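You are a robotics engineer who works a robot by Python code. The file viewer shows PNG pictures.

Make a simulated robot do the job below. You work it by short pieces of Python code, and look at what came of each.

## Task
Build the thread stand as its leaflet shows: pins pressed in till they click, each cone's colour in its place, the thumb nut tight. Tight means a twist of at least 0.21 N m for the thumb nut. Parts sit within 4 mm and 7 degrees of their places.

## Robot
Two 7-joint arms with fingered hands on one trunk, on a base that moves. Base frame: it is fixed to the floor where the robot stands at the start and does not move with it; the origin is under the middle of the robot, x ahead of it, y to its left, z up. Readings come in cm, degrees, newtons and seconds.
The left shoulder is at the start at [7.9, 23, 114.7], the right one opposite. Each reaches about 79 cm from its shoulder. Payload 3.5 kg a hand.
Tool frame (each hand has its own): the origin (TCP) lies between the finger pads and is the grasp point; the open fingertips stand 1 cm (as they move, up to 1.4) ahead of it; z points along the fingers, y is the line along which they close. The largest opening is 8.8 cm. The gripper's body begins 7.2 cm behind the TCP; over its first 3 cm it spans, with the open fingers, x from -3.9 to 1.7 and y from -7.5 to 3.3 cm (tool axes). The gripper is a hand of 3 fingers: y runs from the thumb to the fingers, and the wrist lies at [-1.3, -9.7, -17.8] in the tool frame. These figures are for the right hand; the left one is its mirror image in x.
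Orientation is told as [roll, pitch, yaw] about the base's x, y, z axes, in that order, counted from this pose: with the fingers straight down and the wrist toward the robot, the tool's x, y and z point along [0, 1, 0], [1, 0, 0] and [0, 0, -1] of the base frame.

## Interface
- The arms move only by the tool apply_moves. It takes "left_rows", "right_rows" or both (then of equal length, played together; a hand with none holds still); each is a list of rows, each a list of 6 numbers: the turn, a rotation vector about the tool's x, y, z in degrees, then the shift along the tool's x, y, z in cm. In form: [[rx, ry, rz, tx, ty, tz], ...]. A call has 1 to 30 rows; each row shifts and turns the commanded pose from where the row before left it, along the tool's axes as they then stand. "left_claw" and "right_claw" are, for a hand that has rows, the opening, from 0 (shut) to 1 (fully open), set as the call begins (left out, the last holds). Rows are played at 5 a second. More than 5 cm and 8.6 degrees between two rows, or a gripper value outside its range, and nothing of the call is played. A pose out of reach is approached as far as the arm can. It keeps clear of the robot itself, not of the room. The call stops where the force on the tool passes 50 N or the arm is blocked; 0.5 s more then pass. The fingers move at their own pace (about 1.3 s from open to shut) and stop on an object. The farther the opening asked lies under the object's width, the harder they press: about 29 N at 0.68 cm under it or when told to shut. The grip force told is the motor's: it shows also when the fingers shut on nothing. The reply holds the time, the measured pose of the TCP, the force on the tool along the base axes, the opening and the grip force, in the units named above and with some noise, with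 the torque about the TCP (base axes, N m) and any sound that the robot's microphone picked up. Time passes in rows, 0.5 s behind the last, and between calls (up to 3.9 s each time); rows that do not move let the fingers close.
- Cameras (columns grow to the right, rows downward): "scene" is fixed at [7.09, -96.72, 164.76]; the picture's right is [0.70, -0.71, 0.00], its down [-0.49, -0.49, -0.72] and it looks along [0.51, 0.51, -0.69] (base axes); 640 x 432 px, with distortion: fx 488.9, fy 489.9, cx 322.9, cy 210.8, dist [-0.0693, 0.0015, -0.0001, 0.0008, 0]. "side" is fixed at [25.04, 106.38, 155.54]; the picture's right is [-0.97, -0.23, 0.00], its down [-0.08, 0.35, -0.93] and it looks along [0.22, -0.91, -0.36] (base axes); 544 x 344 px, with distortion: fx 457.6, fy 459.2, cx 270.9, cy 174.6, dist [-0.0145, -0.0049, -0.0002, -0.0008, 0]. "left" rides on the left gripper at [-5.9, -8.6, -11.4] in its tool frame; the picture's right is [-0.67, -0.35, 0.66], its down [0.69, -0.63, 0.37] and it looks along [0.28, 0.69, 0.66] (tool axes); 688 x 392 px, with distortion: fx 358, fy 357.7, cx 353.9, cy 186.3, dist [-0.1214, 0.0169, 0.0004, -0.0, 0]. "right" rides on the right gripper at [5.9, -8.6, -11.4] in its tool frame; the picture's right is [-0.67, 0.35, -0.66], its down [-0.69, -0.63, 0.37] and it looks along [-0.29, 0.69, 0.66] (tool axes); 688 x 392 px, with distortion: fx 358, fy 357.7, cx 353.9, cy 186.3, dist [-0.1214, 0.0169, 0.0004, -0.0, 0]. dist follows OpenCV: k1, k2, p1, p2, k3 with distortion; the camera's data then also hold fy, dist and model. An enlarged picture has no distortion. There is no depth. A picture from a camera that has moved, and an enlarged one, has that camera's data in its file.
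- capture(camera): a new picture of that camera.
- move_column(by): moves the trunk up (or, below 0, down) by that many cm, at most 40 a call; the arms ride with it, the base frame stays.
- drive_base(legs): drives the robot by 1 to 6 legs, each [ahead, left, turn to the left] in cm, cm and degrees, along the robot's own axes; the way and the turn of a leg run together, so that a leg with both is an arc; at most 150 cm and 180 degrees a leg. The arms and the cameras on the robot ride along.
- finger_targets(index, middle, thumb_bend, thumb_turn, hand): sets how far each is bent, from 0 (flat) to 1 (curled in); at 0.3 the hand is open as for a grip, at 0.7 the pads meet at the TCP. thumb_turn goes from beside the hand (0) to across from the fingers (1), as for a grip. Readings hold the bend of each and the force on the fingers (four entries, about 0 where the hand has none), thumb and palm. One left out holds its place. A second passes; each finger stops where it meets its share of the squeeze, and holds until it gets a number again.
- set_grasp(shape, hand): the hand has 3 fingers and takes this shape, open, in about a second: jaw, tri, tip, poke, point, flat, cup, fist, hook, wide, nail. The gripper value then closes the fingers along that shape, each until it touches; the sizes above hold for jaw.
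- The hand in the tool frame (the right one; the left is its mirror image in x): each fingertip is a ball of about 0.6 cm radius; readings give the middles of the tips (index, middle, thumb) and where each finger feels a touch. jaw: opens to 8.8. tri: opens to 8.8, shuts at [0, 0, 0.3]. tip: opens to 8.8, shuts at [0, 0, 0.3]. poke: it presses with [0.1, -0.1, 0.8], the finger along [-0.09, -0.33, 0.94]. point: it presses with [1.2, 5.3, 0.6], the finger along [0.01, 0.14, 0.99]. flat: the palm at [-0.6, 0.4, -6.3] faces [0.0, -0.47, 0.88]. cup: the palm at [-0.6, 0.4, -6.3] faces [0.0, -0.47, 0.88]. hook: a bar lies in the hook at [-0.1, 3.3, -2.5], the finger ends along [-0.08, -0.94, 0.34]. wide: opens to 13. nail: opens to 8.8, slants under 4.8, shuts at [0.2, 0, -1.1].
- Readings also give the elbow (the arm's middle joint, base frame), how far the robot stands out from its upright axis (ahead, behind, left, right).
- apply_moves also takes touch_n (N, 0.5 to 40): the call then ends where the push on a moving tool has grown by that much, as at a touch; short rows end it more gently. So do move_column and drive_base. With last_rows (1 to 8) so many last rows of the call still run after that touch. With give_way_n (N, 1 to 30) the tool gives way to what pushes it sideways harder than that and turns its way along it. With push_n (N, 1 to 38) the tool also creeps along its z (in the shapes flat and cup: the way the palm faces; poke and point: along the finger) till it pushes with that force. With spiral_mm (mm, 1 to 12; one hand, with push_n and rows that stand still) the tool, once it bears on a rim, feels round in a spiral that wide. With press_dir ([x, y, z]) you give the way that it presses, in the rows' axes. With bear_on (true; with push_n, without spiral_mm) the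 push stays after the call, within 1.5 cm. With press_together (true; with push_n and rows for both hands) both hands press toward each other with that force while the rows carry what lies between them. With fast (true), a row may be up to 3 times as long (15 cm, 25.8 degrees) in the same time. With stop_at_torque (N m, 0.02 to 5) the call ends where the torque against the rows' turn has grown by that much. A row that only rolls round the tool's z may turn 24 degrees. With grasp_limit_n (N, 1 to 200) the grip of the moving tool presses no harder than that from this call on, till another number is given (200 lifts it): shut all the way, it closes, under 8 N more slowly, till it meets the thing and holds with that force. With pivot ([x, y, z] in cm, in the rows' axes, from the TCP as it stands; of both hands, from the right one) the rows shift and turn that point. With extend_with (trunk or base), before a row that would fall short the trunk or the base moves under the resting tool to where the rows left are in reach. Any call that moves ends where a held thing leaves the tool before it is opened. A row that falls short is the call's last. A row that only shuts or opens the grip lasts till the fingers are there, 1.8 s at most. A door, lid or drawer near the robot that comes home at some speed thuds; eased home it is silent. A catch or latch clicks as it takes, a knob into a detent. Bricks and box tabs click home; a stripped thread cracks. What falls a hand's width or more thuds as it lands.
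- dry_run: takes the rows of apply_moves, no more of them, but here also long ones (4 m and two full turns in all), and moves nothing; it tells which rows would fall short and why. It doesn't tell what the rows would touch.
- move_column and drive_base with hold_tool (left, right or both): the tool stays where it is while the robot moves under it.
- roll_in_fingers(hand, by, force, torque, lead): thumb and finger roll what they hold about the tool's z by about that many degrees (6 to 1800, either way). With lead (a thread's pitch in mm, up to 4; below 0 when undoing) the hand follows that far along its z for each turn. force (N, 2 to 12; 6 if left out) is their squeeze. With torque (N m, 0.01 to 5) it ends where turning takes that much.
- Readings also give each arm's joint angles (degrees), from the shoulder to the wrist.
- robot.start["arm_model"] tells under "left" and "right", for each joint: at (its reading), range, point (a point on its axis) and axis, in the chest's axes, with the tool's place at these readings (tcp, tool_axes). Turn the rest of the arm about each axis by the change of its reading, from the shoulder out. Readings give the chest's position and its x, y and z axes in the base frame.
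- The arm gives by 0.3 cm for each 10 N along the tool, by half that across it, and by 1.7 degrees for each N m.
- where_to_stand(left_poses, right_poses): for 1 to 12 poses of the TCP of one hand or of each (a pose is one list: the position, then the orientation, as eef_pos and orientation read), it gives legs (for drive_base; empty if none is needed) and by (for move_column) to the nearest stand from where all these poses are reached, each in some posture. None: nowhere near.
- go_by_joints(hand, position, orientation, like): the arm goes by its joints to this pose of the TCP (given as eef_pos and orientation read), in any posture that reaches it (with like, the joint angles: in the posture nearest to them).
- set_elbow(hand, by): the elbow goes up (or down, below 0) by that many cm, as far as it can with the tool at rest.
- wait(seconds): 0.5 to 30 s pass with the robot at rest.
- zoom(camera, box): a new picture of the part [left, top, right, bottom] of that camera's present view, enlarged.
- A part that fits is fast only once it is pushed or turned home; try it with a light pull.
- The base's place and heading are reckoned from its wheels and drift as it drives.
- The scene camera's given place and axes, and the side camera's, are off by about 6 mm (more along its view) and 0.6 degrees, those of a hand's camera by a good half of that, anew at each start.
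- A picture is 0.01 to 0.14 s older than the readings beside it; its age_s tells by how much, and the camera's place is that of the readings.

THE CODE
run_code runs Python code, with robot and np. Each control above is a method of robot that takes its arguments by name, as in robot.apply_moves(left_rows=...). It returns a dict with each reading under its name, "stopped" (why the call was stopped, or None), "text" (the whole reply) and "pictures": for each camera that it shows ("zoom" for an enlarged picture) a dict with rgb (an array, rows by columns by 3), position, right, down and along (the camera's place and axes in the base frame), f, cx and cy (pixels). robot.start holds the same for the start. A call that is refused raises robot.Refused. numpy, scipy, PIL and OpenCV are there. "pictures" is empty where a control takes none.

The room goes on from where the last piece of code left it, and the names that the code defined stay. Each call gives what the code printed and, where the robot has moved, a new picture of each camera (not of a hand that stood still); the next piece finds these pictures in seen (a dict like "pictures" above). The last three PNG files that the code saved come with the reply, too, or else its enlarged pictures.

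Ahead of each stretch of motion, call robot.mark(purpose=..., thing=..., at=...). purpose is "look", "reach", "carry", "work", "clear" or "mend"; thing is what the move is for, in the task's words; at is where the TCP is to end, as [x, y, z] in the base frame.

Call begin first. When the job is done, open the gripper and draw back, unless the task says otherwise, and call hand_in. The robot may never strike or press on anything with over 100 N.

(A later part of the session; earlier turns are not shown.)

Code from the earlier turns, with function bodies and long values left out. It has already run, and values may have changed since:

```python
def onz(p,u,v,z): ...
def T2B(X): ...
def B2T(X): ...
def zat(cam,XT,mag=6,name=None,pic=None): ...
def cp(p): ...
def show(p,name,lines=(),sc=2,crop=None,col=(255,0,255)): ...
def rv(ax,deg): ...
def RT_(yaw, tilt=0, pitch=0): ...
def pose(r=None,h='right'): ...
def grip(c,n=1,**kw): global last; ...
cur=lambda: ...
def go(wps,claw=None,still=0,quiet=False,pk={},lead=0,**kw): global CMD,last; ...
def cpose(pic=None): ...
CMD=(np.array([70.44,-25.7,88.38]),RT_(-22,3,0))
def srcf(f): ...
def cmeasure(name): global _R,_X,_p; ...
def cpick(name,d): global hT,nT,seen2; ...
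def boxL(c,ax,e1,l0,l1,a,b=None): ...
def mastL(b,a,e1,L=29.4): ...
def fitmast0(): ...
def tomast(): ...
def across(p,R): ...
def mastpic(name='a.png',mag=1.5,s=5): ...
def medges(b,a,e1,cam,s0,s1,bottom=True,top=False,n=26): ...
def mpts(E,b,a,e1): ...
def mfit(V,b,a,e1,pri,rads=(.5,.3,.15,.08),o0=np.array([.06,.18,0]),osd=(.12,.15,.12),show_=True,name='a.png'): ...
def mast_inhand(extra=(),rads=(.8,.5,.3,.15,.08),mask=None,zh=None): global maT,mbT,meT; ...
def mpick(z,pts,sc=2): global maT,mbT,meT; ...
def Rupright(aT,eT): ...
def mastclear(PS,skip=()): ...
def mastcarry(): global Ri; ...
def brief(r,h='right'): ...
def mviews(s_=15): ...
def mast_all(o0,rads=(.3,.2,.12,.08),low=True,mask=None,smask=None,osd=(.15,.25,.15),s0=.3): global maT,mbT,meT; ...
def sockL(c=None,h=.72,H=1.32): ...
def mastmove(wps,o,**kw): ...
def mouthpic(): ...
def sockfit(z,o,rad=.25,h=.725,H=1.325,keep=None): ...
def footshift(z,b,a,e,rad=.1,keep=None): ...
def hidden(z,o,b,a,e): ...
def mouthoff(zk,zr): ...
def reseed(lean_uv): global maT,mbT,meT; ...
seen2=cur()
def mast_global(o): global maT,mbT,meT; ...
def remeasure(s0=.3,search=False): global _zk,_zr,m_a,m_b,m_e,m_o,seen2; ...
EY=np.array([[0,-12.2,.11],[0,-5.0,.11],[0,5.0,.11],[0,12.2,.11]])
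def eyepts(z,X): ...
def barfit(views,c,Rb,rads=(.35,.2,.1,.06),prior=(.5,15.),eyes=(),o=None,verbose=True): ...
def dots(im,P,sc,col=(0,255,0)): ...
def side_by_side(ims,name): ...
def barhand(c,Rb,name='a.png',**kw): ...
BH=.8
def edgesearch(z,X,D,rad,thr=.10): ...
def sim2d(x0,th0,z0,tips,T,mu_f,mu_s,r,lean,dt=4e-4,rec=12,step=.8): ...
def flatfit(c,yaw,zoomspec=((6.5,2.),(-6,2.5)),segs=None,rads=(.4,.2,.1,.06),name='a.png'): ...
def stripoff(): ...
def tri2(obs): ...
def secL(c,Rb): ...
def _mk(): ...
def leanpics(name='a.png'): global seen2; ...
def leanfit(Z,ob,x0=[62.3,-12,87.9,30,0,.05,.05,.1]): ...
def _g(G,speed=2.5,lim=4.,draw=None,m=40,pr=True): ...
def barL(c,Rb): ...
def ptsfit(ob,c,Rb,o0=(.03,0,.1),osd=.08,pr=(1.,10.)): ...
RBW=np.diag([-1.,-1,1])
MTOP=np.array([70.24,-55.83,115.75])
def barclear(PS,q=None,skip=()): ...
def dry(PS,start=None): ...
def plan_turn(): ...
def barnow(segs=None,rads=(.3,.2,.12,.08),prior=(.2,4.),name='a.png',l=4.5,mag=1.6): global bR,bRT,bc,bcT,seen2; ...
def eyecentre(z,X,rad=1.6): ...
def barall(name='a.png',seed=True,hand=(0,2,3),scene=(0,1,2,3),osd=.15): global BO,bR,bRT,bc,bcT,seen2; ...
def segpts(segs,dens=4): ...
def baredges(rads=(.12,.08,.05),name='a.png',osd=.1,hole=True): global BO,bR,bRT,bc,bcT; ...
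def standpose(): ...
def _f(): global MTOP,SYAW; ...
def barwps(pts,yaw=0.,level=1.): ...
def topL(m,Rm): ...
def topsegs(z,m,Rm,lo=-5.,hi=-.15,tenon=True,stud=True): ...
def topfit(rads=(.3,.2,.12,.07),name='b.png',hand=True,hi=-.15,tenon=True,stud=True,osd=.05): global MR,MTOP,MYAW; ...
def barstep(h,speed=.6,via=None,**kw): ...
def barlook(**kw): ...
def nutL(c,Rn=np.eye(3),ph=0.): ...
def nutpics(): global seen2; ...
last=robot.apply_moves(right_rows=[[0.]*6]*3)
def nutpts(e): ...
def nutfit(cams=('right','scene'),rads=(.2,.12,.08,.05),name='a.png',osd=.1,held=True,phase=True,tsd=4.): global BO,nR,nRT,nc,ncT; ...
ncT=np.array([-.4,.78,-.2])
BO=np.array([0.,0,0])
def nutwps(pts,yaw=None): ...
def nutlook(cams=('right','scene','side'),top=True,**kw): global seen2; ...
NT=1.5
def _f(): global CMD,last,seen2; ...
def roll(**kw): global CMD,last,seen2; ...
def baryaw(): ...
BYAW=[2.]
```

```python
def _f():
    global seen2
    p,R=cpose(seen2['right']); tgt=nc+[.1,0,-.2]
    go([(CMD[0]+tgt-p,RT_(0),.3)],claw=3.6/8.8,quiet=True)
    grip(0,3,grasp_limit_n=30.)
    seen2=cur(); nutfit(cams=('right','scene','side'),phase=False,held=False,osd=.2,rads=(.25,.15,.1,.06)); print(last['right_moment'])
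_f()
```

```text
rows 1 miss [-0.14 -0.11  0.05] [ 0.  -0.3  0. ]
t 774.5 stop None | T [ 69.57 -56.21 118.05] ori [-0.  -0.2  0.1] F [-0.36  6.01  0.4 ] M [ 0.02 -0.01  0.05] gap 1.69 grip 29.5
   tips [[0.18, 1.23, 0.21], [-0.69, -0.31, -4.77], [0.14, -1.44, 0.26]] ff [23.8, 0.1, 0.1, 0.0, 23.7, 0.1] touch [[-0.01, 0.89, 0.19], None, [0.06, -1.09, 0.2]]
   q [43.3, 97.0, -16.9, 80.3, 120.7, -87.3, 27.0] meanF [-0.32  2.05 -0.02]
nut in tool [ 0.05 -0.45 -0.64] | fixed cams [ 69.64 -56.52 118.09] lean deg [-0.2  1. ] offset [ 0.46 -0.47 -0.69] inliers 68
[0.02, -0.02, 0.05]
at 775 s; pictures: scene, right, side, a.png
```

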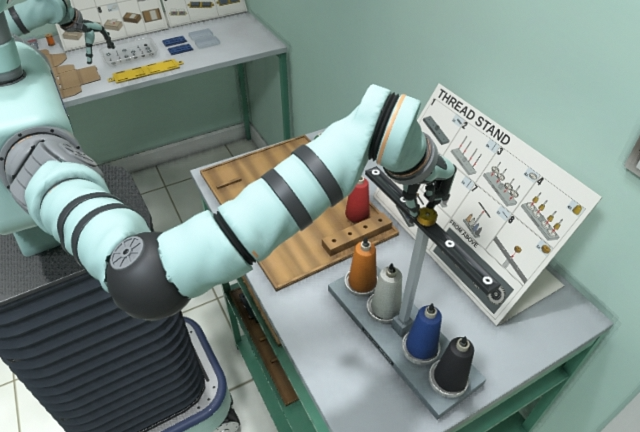

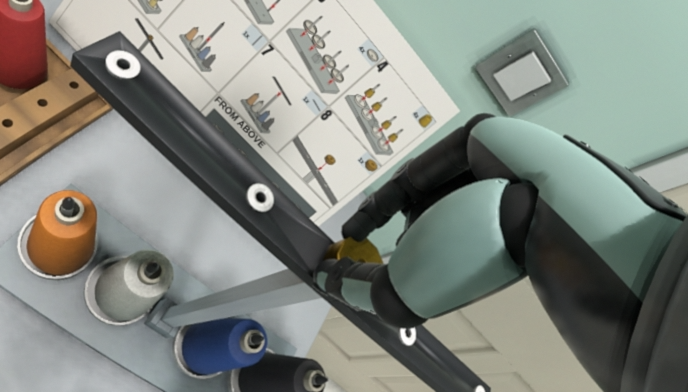

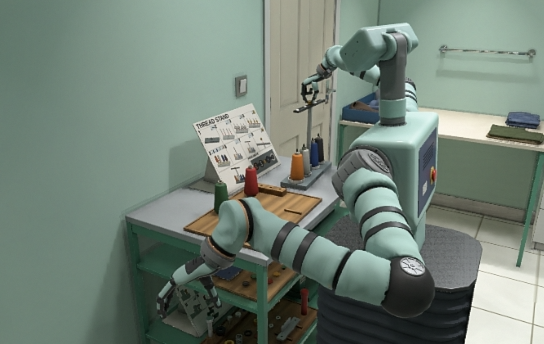

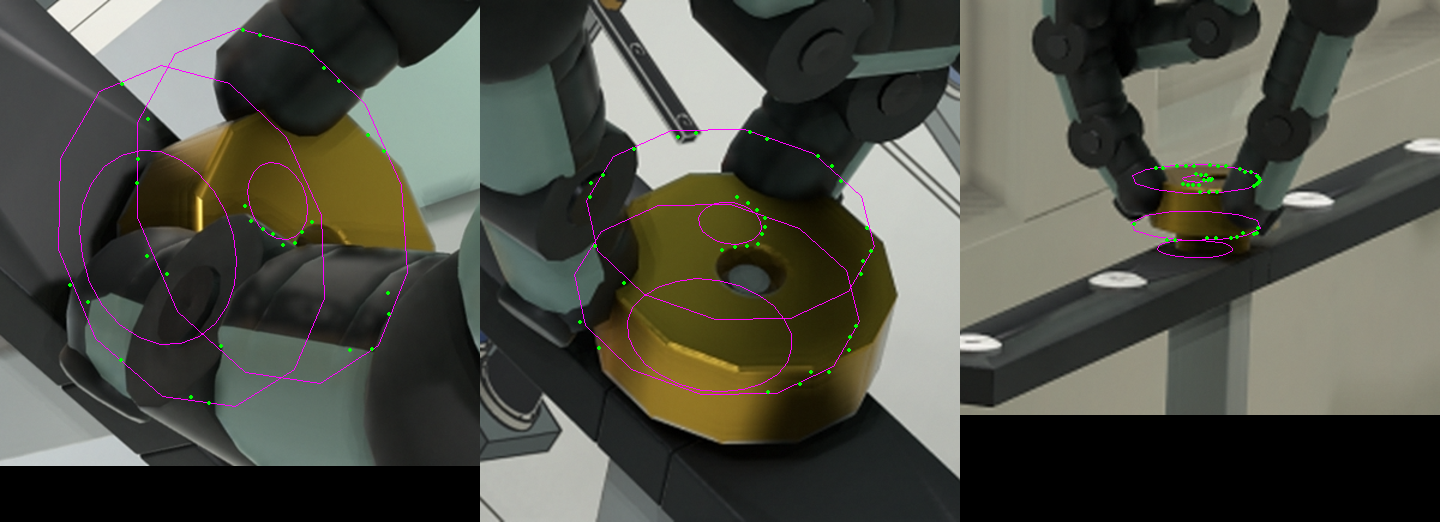

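```python
for f in (go,grip,roll,brief,nutfit,nutpics,baryaw,pose,cpose,RT_):
    try:
        srcf(f)
    except Exception as e:
        print(f, e)
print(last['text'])
```

```text
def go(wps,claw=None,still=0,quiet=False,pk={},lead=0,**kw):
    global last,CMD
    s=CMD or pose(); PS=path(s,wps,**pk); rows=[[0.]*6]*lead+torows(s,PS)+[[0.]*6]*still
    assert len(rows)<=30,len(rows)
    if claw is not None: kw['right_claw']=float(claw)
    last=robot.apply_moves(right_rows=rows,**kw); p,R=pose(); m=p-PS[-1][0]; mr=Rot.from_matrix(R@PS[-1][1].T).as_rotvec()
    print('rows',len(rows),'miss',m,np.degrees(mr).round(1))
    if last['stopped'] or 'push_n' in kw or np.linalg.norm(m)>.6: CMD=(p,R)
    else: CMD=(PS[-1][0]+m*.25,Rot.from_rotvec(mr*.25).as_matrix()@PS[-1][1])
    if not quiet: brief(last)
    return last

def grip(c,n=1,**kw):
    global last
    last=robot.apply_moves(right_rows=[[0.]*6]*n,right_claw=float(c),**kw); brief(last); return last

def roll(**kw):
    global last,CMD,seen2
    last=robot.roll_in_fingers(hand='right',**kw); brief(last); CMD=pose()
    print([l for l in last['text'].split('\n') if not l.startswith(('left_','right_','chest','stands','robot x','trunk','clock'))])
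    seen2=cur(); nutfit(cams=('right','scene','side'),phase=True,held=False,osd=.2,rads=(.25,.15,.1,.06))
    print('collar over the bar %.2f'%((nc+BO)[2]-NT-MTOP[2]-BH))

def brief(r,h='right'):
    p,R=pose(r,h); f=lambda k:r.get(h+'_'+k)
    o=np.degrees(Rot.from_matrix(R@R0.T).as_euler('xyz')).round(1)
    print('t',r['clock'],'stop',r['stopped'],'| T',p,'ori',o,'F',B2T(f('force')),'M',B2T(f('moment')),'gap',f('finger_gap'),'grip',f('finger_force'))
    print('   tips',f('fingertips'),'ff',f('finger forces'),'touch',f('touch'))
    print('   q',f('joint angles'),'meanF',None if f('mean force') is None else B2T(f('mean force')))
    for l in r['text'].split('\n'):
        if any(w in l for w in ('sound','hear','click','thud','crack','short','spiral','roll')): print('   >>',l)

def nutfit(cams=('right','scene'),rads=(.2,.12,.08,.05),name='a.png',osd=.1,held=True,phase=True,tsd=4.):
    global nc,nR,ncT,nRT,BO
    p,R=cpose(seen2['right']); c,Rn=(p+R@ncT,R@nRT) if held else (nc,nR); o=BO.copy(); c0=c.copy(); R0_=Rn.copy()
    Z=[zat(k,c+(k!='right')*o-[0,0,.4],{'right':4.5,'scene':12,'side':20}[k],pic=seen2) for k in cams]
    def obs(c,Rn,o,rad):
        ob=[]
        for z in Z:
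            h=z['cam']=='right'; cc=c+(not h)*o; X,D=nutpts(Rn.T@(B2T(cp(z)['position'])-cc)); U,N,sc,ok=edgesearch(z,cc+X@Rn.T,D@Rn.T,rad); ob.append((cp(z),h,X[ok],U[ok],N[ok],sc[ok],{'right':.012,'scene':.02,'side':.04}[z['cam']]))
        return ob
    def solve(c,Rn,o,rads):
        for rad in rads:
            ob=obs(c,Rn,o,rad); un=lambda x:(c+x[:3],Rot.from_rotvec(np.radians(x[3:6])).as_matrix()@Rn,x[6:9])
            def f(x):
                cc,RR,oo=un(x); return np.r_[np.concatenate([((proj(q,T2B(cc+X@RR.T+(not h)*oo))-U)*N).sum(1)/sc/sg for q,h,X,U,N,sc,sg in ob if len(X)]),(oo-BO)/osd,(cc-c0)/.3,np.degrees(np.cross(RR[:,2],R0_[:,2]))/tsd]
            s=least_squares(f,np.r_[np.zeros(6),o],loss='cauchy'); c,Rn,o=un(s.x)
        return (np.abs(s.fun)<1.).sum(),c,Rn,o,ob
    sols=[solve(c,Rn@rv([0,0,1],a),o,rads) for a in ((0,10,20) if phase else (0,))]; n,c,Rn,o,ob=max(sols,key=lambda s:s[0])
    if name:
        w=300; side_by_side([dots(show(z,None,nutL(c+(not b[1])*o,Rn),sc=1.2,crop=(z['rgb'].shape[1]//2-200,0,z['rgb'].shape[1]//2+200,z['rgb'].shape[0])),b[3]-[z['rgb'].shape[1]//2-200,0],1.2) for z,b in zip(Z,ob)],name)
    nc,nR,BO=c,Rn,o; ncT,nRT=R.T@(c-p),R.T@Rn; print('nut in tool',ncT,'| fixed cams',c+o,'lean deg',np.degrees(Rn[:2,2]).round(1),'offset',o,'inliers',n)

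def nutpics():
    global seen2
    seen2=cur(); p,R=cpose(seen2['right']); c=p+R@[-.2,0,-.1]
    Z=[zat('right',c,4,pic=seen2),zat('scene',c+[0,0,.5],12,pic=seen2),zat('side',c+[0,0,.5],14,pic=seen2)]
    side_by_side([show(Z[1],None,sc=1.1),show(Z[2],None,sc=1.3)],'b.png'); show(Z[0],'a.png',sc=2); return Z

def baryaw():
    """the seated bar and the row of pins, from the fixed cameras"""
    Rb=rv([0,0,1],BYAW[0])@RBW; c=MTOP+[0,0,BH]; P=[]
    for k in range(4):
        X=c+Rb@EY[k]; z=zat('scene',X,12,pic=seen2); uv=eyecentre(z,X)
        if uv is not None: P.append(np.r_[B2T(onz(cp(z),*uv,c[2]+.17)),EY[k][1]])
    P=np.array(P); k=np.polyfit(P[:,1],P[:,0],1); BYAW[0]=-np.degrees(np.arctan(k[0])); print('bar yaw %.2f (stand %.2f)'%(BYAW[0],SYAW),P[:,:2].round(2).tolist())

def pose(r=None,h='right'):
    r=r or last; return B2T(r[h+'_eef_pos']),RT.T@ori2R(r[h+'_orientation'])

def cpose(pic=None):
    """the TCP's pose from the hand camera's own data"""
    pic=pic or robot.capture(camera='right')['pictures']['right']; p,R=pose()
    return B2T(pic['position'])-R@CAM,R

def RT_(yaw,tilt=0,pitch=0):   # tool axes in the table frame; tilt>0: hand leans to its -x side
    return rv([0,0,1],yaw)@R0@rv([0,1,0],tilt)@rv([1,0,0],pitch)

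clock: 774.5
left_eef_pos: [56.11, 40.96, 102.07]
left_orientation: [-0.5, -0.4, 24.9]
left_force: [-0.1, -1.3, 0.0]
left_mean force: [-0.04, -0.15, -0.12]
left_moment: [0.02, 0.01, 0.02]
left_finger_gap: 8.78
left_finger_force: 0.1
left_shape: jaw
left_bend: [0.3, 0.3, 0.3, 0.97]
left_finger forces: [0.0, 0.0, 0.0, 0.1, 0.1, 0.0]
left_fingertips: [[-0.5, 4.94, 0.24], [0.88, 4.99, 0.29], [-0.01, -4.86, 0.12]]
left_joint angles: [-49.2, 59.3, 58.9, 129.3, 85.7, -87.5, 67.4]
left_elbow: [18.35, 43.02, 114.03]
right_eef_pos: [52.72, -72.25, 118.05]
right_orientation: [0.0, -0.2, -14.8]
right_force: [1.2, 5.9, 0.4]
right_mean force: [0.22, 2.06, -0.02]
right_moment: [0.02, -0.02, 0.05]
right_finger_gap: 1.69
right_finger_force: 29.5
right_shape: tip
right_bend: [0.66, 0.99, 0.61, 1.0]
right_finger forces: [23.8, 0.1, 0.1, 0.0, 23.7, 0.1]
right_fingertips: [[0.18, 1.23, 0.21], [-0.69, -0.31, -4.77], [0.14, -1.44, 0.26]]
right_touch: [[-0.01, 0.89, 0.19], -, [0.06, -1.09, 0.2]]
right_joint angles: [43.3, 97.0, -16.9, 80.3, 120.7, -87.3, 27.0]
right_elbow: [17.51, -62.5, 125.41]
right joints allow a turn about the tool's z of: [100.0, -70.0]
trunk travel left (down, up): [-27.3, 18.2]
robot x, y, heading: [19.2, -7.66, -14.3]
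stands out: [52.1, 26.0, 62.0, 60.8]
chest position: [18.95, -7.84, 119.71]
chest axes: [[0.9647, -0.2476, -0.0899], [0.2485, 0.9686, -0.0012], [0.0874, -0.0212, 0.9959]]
at 775 s; pictures: none, as the robot has not moved
```

```python
robot.mark(purpose='mend',thing='thumb nut',at=list(map(float,T2B(pose()[0]))))
grip(.47,n=3,grasp_limit_n=30)
CMD=pose()
seen2=cur()
nc=np.array([69.58,-56.55,118.04]); BO=np.array([0.1,0,-0.12]); nR=np.eye(3)
nutfit(cams=('right','scene','side'),phase=True,held=False,osd=.2,rads=(.35,.25,.15,.1,.06))
print(nc,cpose(seen2['right'])[0])
```

```text
t 776.8 stop None | T [ 69.58 -56.4  117.99] ori [ 0.  -0.2  0. ] F [0.43 0.32 0.9 ] M [0.01 0.01 0.02] gap 4.24 grip 0.1
   tips [[0.04, 2.67, 0.47], [-0.77, -0.26, -3.99], [-0.02, -2.73, 0.23]] ff [0.0, 0.1, 0.0, 0.1, 0.1, 0.0] touch None
   q [43.4, 96.9, -16.9, 80.3, 120.5, -87.4, 27.1] meanF [1.7  3.34 0.44]
nut in tool [-0.1  -0.06 -0.24] | fixed cams [ 69.62 -56.56 118.04] lean deg [-0.1 -0.4] offset [ 0.05  0.02 -0.22] inliers 201
[ 69.57 -56.58 118.26] [ 69.63 -56.47 118.02]
at 777 s; pictures: scene, right, side, a.png
```

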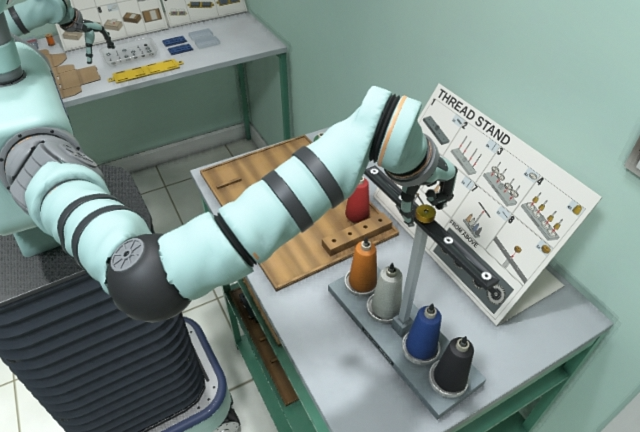

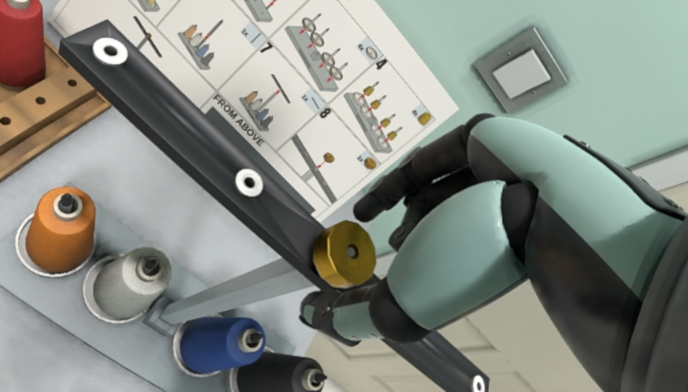

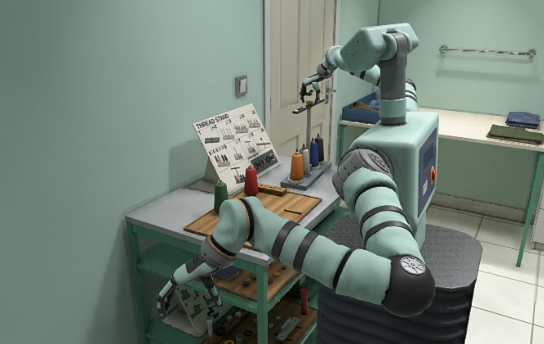

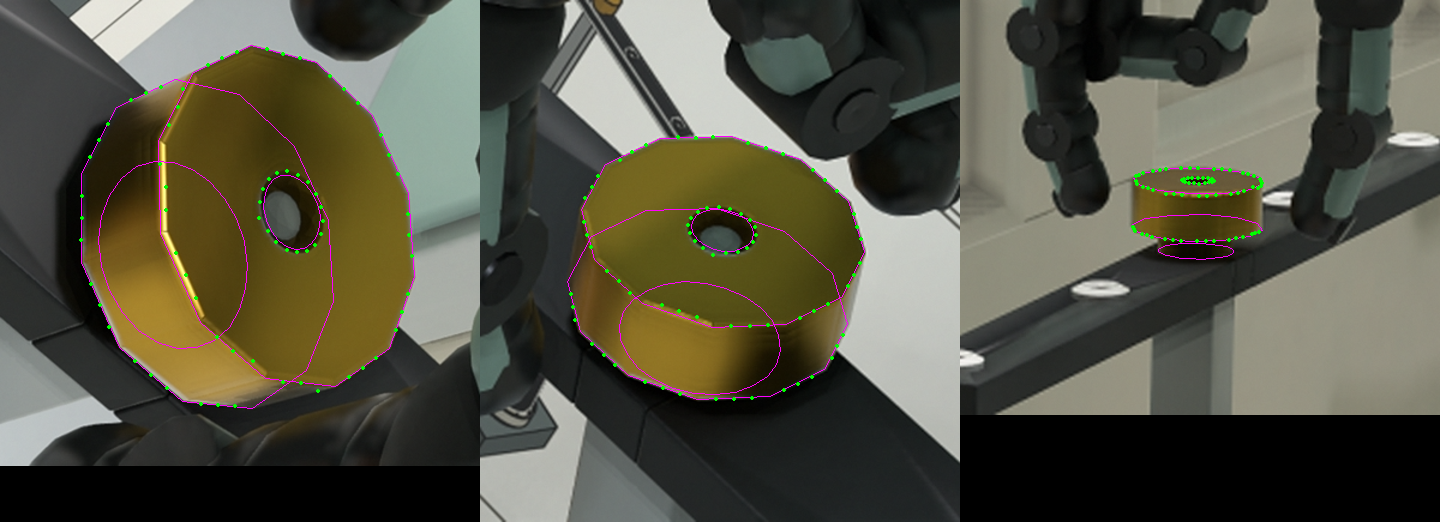

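```python
def regrip_jaw():
    global last,CMD,seen2
    p,R=CMD; Rv=RT_(0)
    tgt=np.array([69.62,-56.42,117.98])
    robot.mark(purpose='reach',thing='thumb nut',at=list(map(float,T2B(tgt))))
    go([(tgt+[0,0,2.3],Rv,1.2)])
    last=robot.set_grasp(shape='jaw',hand='right'); brief(last)
    go([(tgt+[0,0,.6],Rv,.7),(tgt,Rv,.3)],claw=.45,still=1,touch_n=4)
    seen2=cur()
    nutfit(cams=('right','scene','side'),phase=True,held=False,osd=.2,rads=(.25,.15,.1,.06))
    print(nc,cpose(seen2['right'])[0])
regrip_jaw()
```

```text
rows 3 miss [-0.05 -0.04  0.11] [ 0.1 -0.2 -0.1]
t 777.7 stop None | T [ 69.57 -56.46 120.39] ori [ 0.1 -0.2 -0.1] F [ 1.   -0.25 -0.7 ] M [ 0.    0.02 -0.01] gap 4.24 grip 0.0
   tips [[0.04, 2.67, 0.47], [-0.77, -0.26, -3.99], [-0.02, -2.73, 0.23]] ff [0.0, 0.1, 0.0, 0.1, 0.0, 0.0] touch None
   q [50.5, 95.2, -18.4, 77.2, 121.4, -94.3, 28.9] meanF None
t 778.6 stop None | T [ 69.56 -56.48 120.34] ori [ 0.1 -0.2 -0.1] F [ 0.79 -0.62  0.  ] M [ 0.   -0.01  0.03] gap 7.94 grip 0.0
   tips [[0.39, 4.59, 0.25], [-0.85, 4.32, 0.32], [0.05, -5.05, 0.0]] ff [0.1, 0.0, 0.1, 0.1, 0.0, 0.0] touch None
   q [50.4, 95.2, -18.4, 77.2, 121.3, -94.2, 28.8] meanF None
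rows 6 miss [-0.11 -0.21 -0.07] [-0.  -0.2 -0.1]
t 780.3 stop None | T [ 69.51 -56.63 117.91] ori [-0.  -0.2 -0.1] F [ 0.48  0.13 -0.6 ] M [0.03 0.01 0.01] gap 3.89 grip 0.1
   tips [[0.46, 2.53, 0.34], [-0.96, 2.6, 0.34], [0.01, -2.59, 0.34]] ff [0.1, 0.0, 0.0, 0.0, 0.0, 0.0] touch None
   q [43.5, 96.8, -16.9, 79.8, 120.7, -87.6, 26.6] meanF None
nut in tool [ 0.14 -0.07 -0.24] | fixed cams [ 69.63 -56.55 118.04] lean deg [ 0.  -0.3] offset [ 0.28 -0.15 -0.11] inliers 200
[ 69.35 -56.4  118.14] [ 69.42 -56.53 117.9 ]
at 780 s; pictures: scene, right, side, a.png
```

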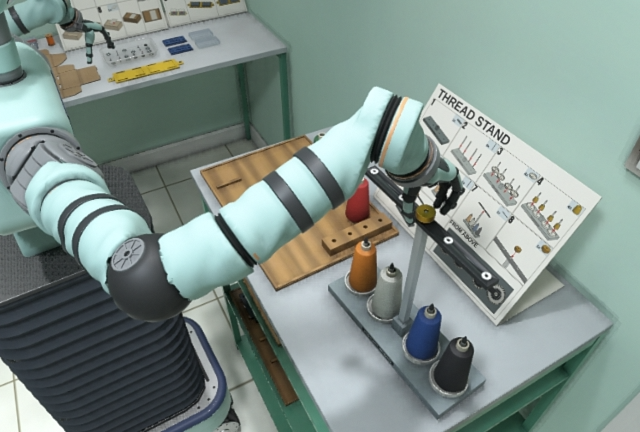

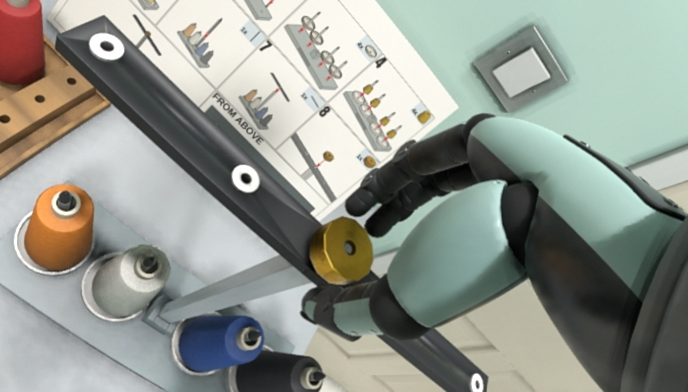

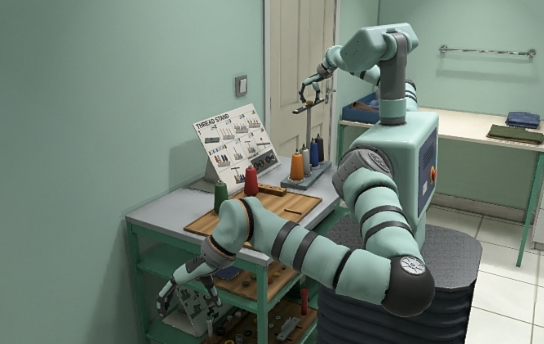

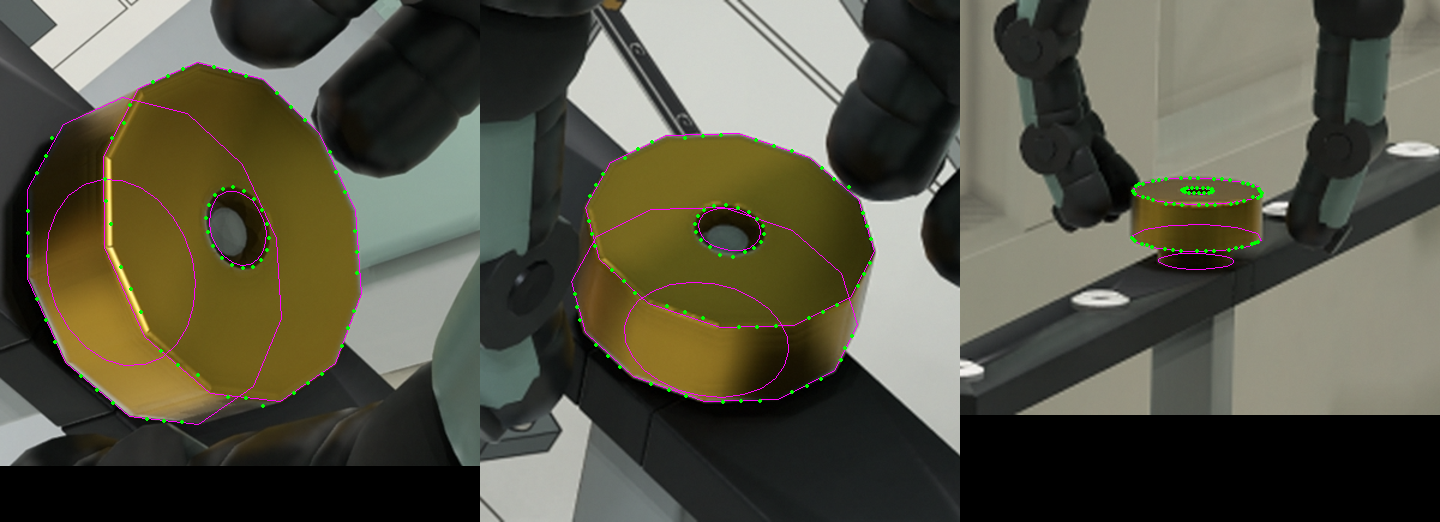

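```python
def centre_close():
    global last,CMD,seen2
    p,R=CMD; Rv=RT_(0)
    tgt=np.array([69.57,-56.31,117.97])
    print('cmd',p)
    go([(tgt,Rv,.2)],still=1)
    seen2=cur()
    nutfit(cams=('right','scene','side'),phase=True,held=False,osd=.2,rads=(.25,.15,.1,.06),name=None)
    if abs(ncT[0]+.2)<.15 and abs(ncT[1])<.2:
        grip(0,n=3,grasp_limit_n=22)
        seen2=cur()
        nutfit(cams=('right','scene','side'),phase=True,held=False,osd=.2,rads=(.25,.15,.1,.06))
centre_close()
```

```text
cmd [ 69.59 -56.47 117.96]
rows 2 miss [-0.05 -0.01  0.07] [ 0.3  0.4 -0.1]
t 781.1 stop None | T [ 69.52 -56.32 118.04] ori [ 0.3  0.4 -0.1] F [ 0.04  0.63 -0.4 ] M [ 0.01 -0.01 -0.03] gap 3.88 grip 0.1
   tips [[0.46, 2.53, 0.34], [-0.85, 2.59, 0.28], [0.01, -2.59, 0.34]] ff [0.0, 0.0, 0.0, 0.1, 0.1, 0.1] touch None
   q [44.4, 96.5, -17.4, 79.7, 121.0, -88.8, 27.4] meanF None
nut in tool [-0.09  0.02 -0.22] | fixed cams [ 69.63 -56.55 118.04] lean deg [ 0.1 -0.3] offset [ 0.21  0.   -0.23] inliers 198
t 782.6 stop None | T [ 69.51 -56.35 117.86] ori [ 0.3  0.4 -0.1] F [0.41 0.01 0.4 ] M [ 0.01 -0.03 -0.05] gap 1.91 grip 21.9
   tips [[0.51, 1.39, 0.31], [-0.85, 1.59, 0.24], [0.11, -1.47, 0.27]] ff [12.6, 8.3, 0.1, 0.0, 19.5, 0.0] touch [[0.39, 1.17, 0.32], [-0.81, 1.28, 0.27], [0.06, -1.19, 0.14]]
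   q [44.4, 96.4, -17.4, 79.7, 120.9, -88.7, 27.4] meanF [0.13 0.18 0.02]
nut in tool [-0.24 -0.12 -0.23] | fixed cams [ 69.55 -56.71 118.03] lean deg [ 0.3 -0.4] offset [ 0.15 -0.12 -0.08] inliers 155
at 783 s; pictures: scene, right, side, a.png
```

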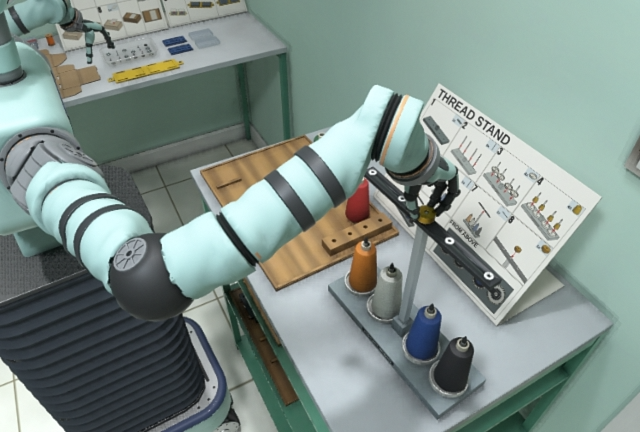

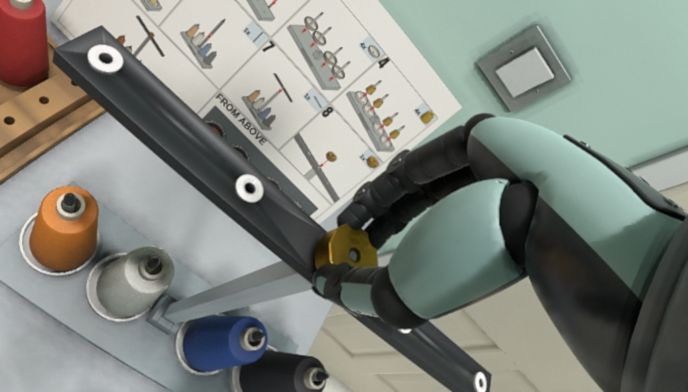

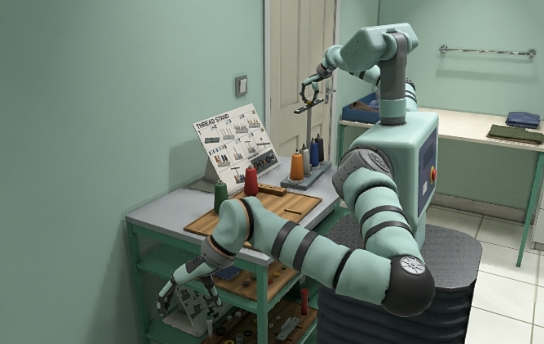

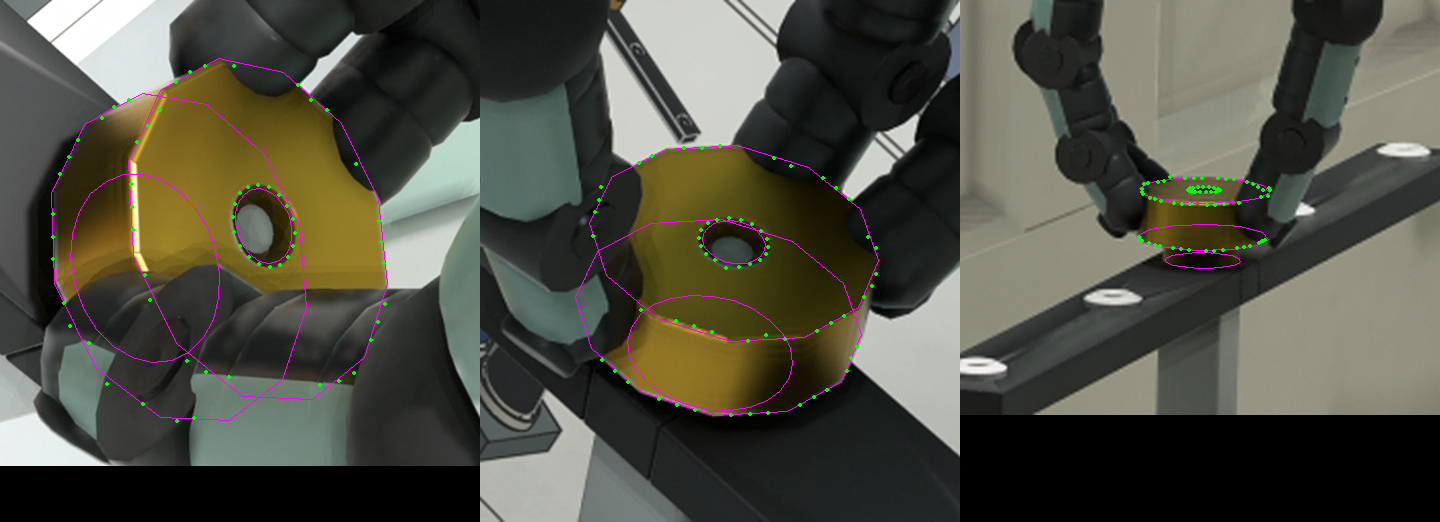

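```python
def tighten(n=30,step=2.,tq=.26,piv=(-.22,-.08,0.)):
    global last,CMD,seen2
    robot.mark(purpose='work',thing='thumb nut',at=list(map(float,T2B(pose()[0]))))
    last=robot.apply_moves(right_rows=[[0,0,step,0,0,0]]*n,pivot=list(piv),stop_at_torque=tq)
    brief(last); CMD=pose()
    print([l for l in last['text'].split('\n') if not l.startswith(('left_','right_','chest','stands','robot x','trunk','clock'))])
    seen2=cur()
    nutfit(cams=('right','scene','side'),phase=True,held=False,osd=.2,rads=(.25,.15,.1,.06))
    print('nut phase',np.degrees(np.arctan2(nR[1,0],nR[0,0]))%30)
    baryaw()
print('nut phase',np.degrees(np.arctan2(nR[1,0],nR[0,0]))%30)
r=robot.capture(camera='side'); print([k for k in r.keys()][:40])
tighten()
```

```text
nut phase 19.11839640622126
['stopped', 'text', 'taken', 'pictures']
t 789.1 stop stopped in row 21 (right hand): the held thing left the tool; the commanded pose is now the measured one | T [ 69.97 -56.67 118.11] ori [  0.1   0.4 -37.5] F [ 6.62 -1.13  0.  ] M [ 0.01 -0.06  0.09] gap 0.36 grip 22.1
   tips [[0.57, 0.39, 0.18], [-0.95, 0.67, 0.35], [0.62, 0.31, -0.22]] ff [0.1, 6.6, 0.1, 0.0, 0.1, 0.0] touch [None, [-0.91, 0.24, 0.31], None]
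   q [55.4, 95.7, -28.2, 88.5, 104.0, -102.2, 78.5] meanF None
["right joints allow a turn about the tool's z of: [70.0, -100.0]", 'stopped in row 21 (right hand): the held thing left the tool; the commanded pose is now the measured one']
nut in tool [-0.33 -0.84 -0.25] | fixed cams [ 69.59 -56.63 118.03] lean deg [0.5 0.1] offset [ 0.43 -0.2  -0.28] inliers 71
nut phase 17.835889385534067
bar yaw 0.20 (stand 3.50) [[68.56, -44.5], [68.57, -51.79], [68.62, -61.84], [68.64, -69.05]]
at 789 s; pictures: scene, right, side, a.png
```

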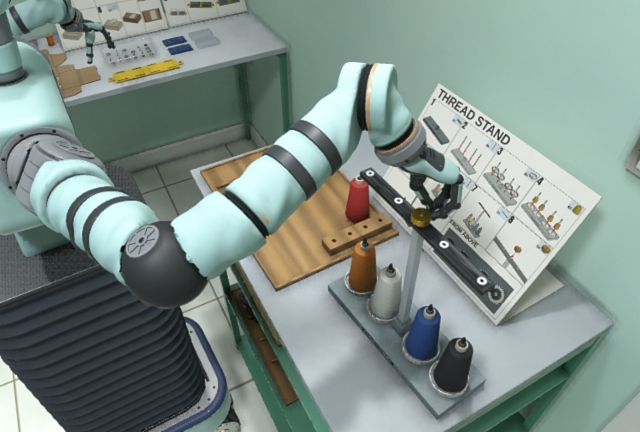

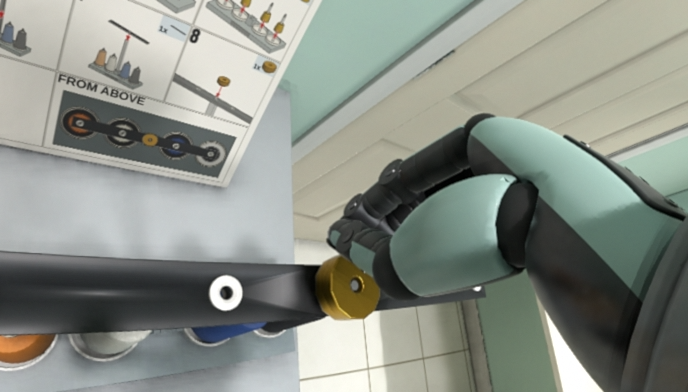

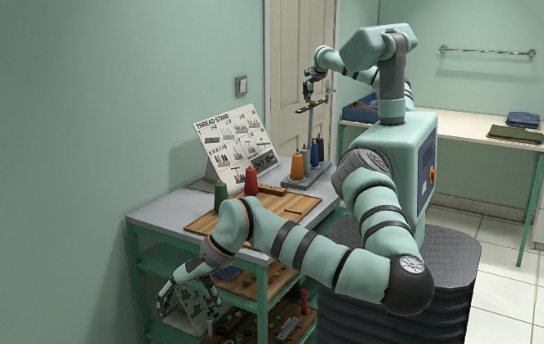

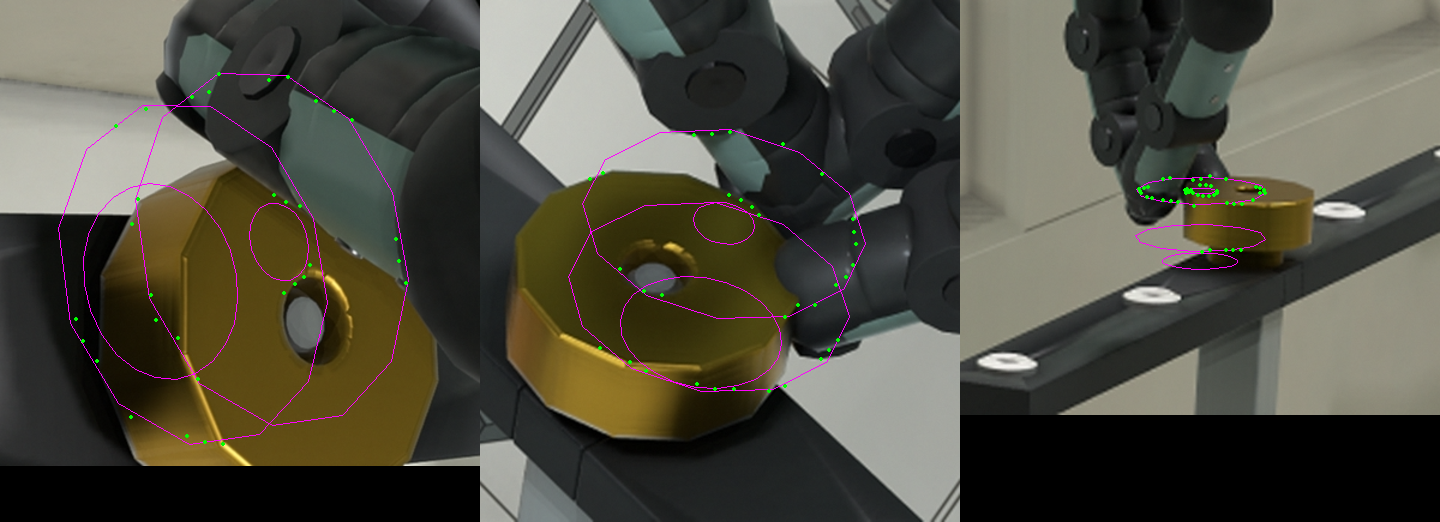

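```python
nc=np.array([68.6,-56.65,118.04])-[.25,-.1,-.2]; BO=np.array([.25,-.1,-.2]); nR=rv([0,0,1],19)
nutfit(cams=('scene','right','side'),phase=True,held=False,osd=.2,rads=(.35,.25,.15,.1,.06))
print('nut phase',np.degrees(np.arctan2(nR[1,0],nR[0,0]))%30)
def look_base():
    z=zat('side',np.array([69.6,-56.5,86]),6,pic=seen2); z2=zat('scene',np.array([69.6,-56.5,86]),3.2,pic=seen2)
    side_by_side([show(z,None,sc=1.3),show(z2,None,sc=1.1)],'b.png')
look_base()
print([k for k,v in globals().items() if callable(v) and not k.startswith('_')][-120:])
```

```text
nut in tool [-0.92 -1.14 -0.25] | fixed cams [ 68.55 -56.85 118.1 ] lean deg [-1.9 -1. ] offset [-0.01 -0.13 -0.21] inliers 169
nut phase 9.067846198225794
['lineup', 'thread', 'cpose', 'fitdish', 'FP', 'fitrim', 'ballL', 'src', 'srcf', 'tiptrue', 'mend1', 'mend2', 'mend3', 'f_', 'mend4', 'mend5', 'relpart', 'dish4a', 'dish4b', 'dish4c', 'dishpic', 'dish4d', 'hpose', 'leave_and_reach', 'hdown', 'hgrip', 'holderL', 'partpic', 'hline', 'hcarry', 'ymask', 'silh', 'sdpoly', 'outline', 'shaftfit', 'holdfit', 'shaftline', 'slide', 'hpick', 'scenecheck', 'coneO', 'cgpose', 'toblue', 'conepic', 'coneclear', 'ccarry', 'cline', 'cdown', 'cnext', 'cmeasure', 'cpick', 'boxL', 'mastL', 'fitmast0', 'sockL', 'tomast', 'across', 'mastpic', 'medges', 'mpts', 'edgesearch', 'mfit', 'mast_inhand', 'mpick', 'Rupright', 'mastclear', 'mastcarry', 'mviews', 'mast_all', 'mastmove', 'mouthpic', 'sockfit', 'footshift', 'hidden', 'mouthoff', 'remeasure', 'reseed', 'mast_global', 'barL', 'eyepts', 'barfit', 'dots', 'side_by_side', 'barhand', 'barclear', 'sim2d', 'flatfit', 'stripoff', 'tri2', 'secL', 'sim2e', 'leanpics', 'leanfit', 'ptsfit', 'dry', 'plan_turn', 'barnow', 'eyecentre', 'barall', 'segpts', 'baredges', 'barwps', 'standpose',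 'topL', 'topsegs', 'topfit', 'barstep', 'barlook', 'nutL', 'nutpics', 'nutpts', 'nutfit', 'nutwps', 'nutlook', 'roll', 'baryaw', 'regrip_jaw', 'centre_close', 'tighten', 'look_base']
at 789 s; pictures: a.png, b.png
```

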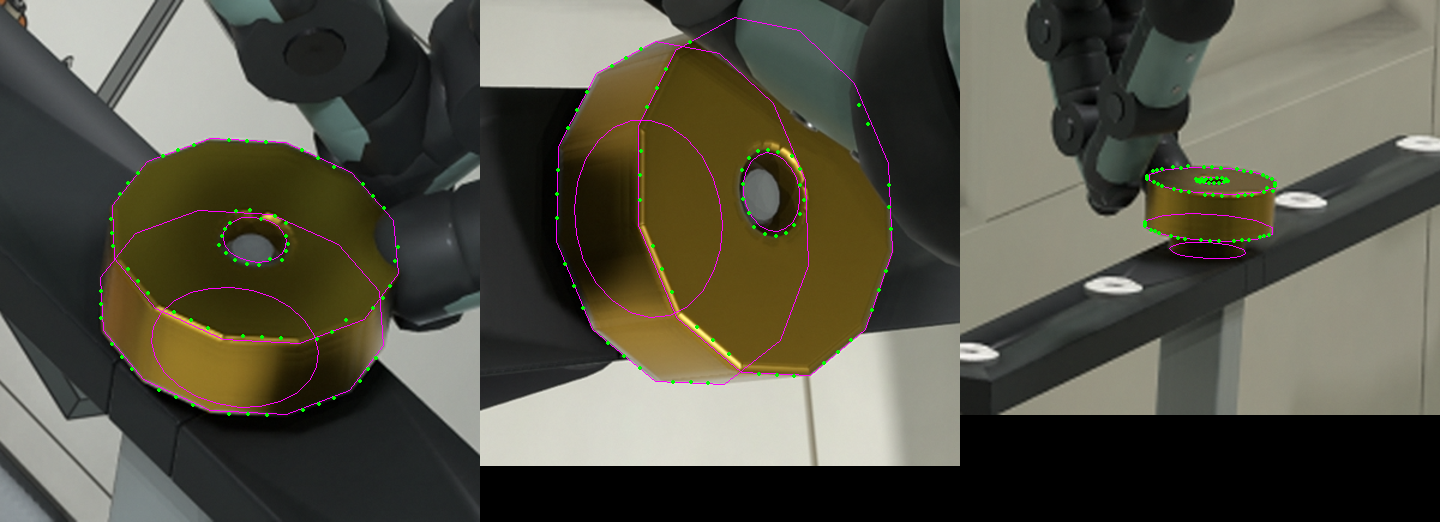

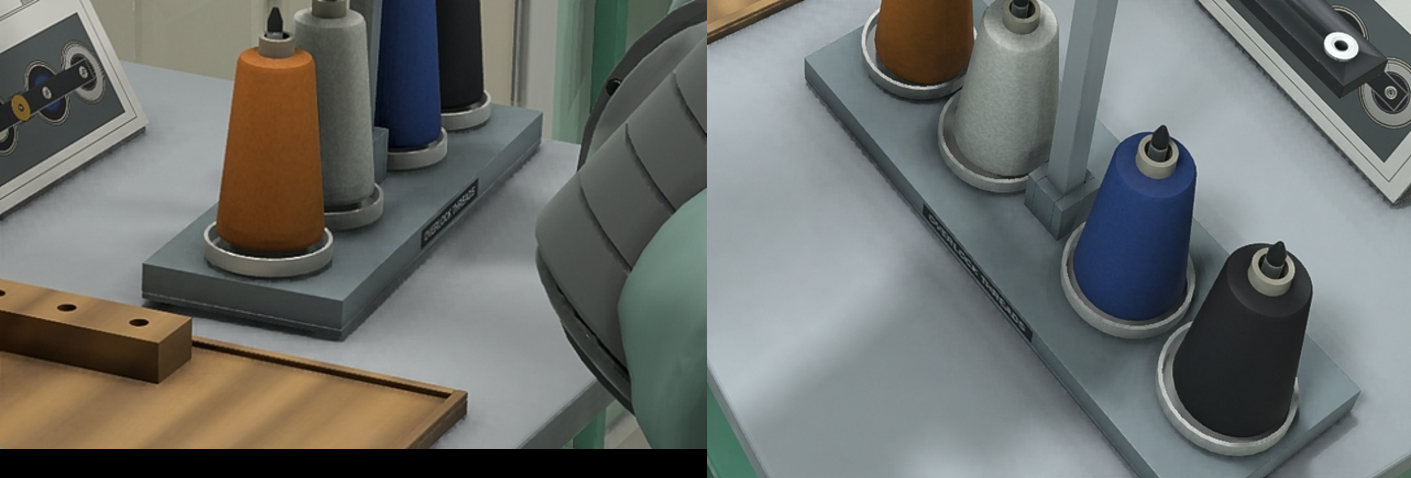

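```python
NRD=np.array([69.54,-56.41,117.97])   # TCP reading that lies on the nut's axis
def nutstate(name='a.png'):
    global seen2,nc,nR,BO
    seen2=cur(); BO=np.array([.15,-.05,-.18]); nc=np.array([69.62,-56.56,118.04])-BO; nR=rv([0,0,1],np.degrees(np.arctan2(nR[1,0],nR[0,0])))
    nutfit(cams=('right','scene','side'),phase=True,held=False,osd=.2,rads=(.35,.25,.15,.1,.06),name=name)
    ph=np.degrees(np.arctan2(nR[1,0],nR[0,0]))%30; print('nut phase %.1f'%ph); return ph
def reapproach():
    global last,CMD,seen2
    p,R=CMD; Rv=RT_(25); tgt=NRD-Rv@[.08,-.08,0]
    robot.mark(purpose='mend',thing='thumb nut',at=list(map(float,T2B(tgt))))
    a=p+R[:,1]*1.35; a[2]=p[2]
    go([(a,R,.45),(a+[0,0,1.9],R,.95)])
    go([(tgt+[0,0,1.9],Rv,1.),(tgt+[0,0,.5],Rv,.7),(tgt,Rv,.3)],claw=.43,still=1)
    nutstate()
reapproach()
```

```text
rows 6 miss [-0.19  0.22 -0.07] [-0. -0. -0.]
t 790.7 stop None | T [ 70.86 -57.27 119.94] ori [  0.1   0.4 -37.5] F [ 0.05 -0.19 -0.2 ] M [ 0.02 -0.04  0.01] gap 0.0 grip 21.8
   tips [[0.48, 0.38, 0.39], [-0.92, 0.23, 0.29], [0.1, -0.25, 0.22]] ff [0.1, 0.0, 0.1, 0.0, 0.0, 0.0] touch None
   q [60.8, 92.2, -28.8, 82.9, 103.7, -107.1, 76.7] meanF None
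Traceback (most recent call last):
  File "code373", line 16, in <module>
    reapproach()
    ~~~~~~~~~~^^
  File "code373", line 14, in reapproach
    go([(tgt+[0,0,1.9],Rv,1.),(tgt+[0,0,.5],Rv,.7),(tgt,Rv,.3)],claw=.43,still=1)
    ~~^^^^^^^^^^^^^^^^^^^^^^^^^^^^^^^^^^^^^^^^^^^^^^^^^^^^^^^^^^^^^^^^^^^^^^^^^^^
  File "code70", line 6, in go
    assert len(rows)<=30,len(rows)
           ^^^^^^^^^^^^^
AssertionError: 38
at 791 s; pictures: scene, right, side
```

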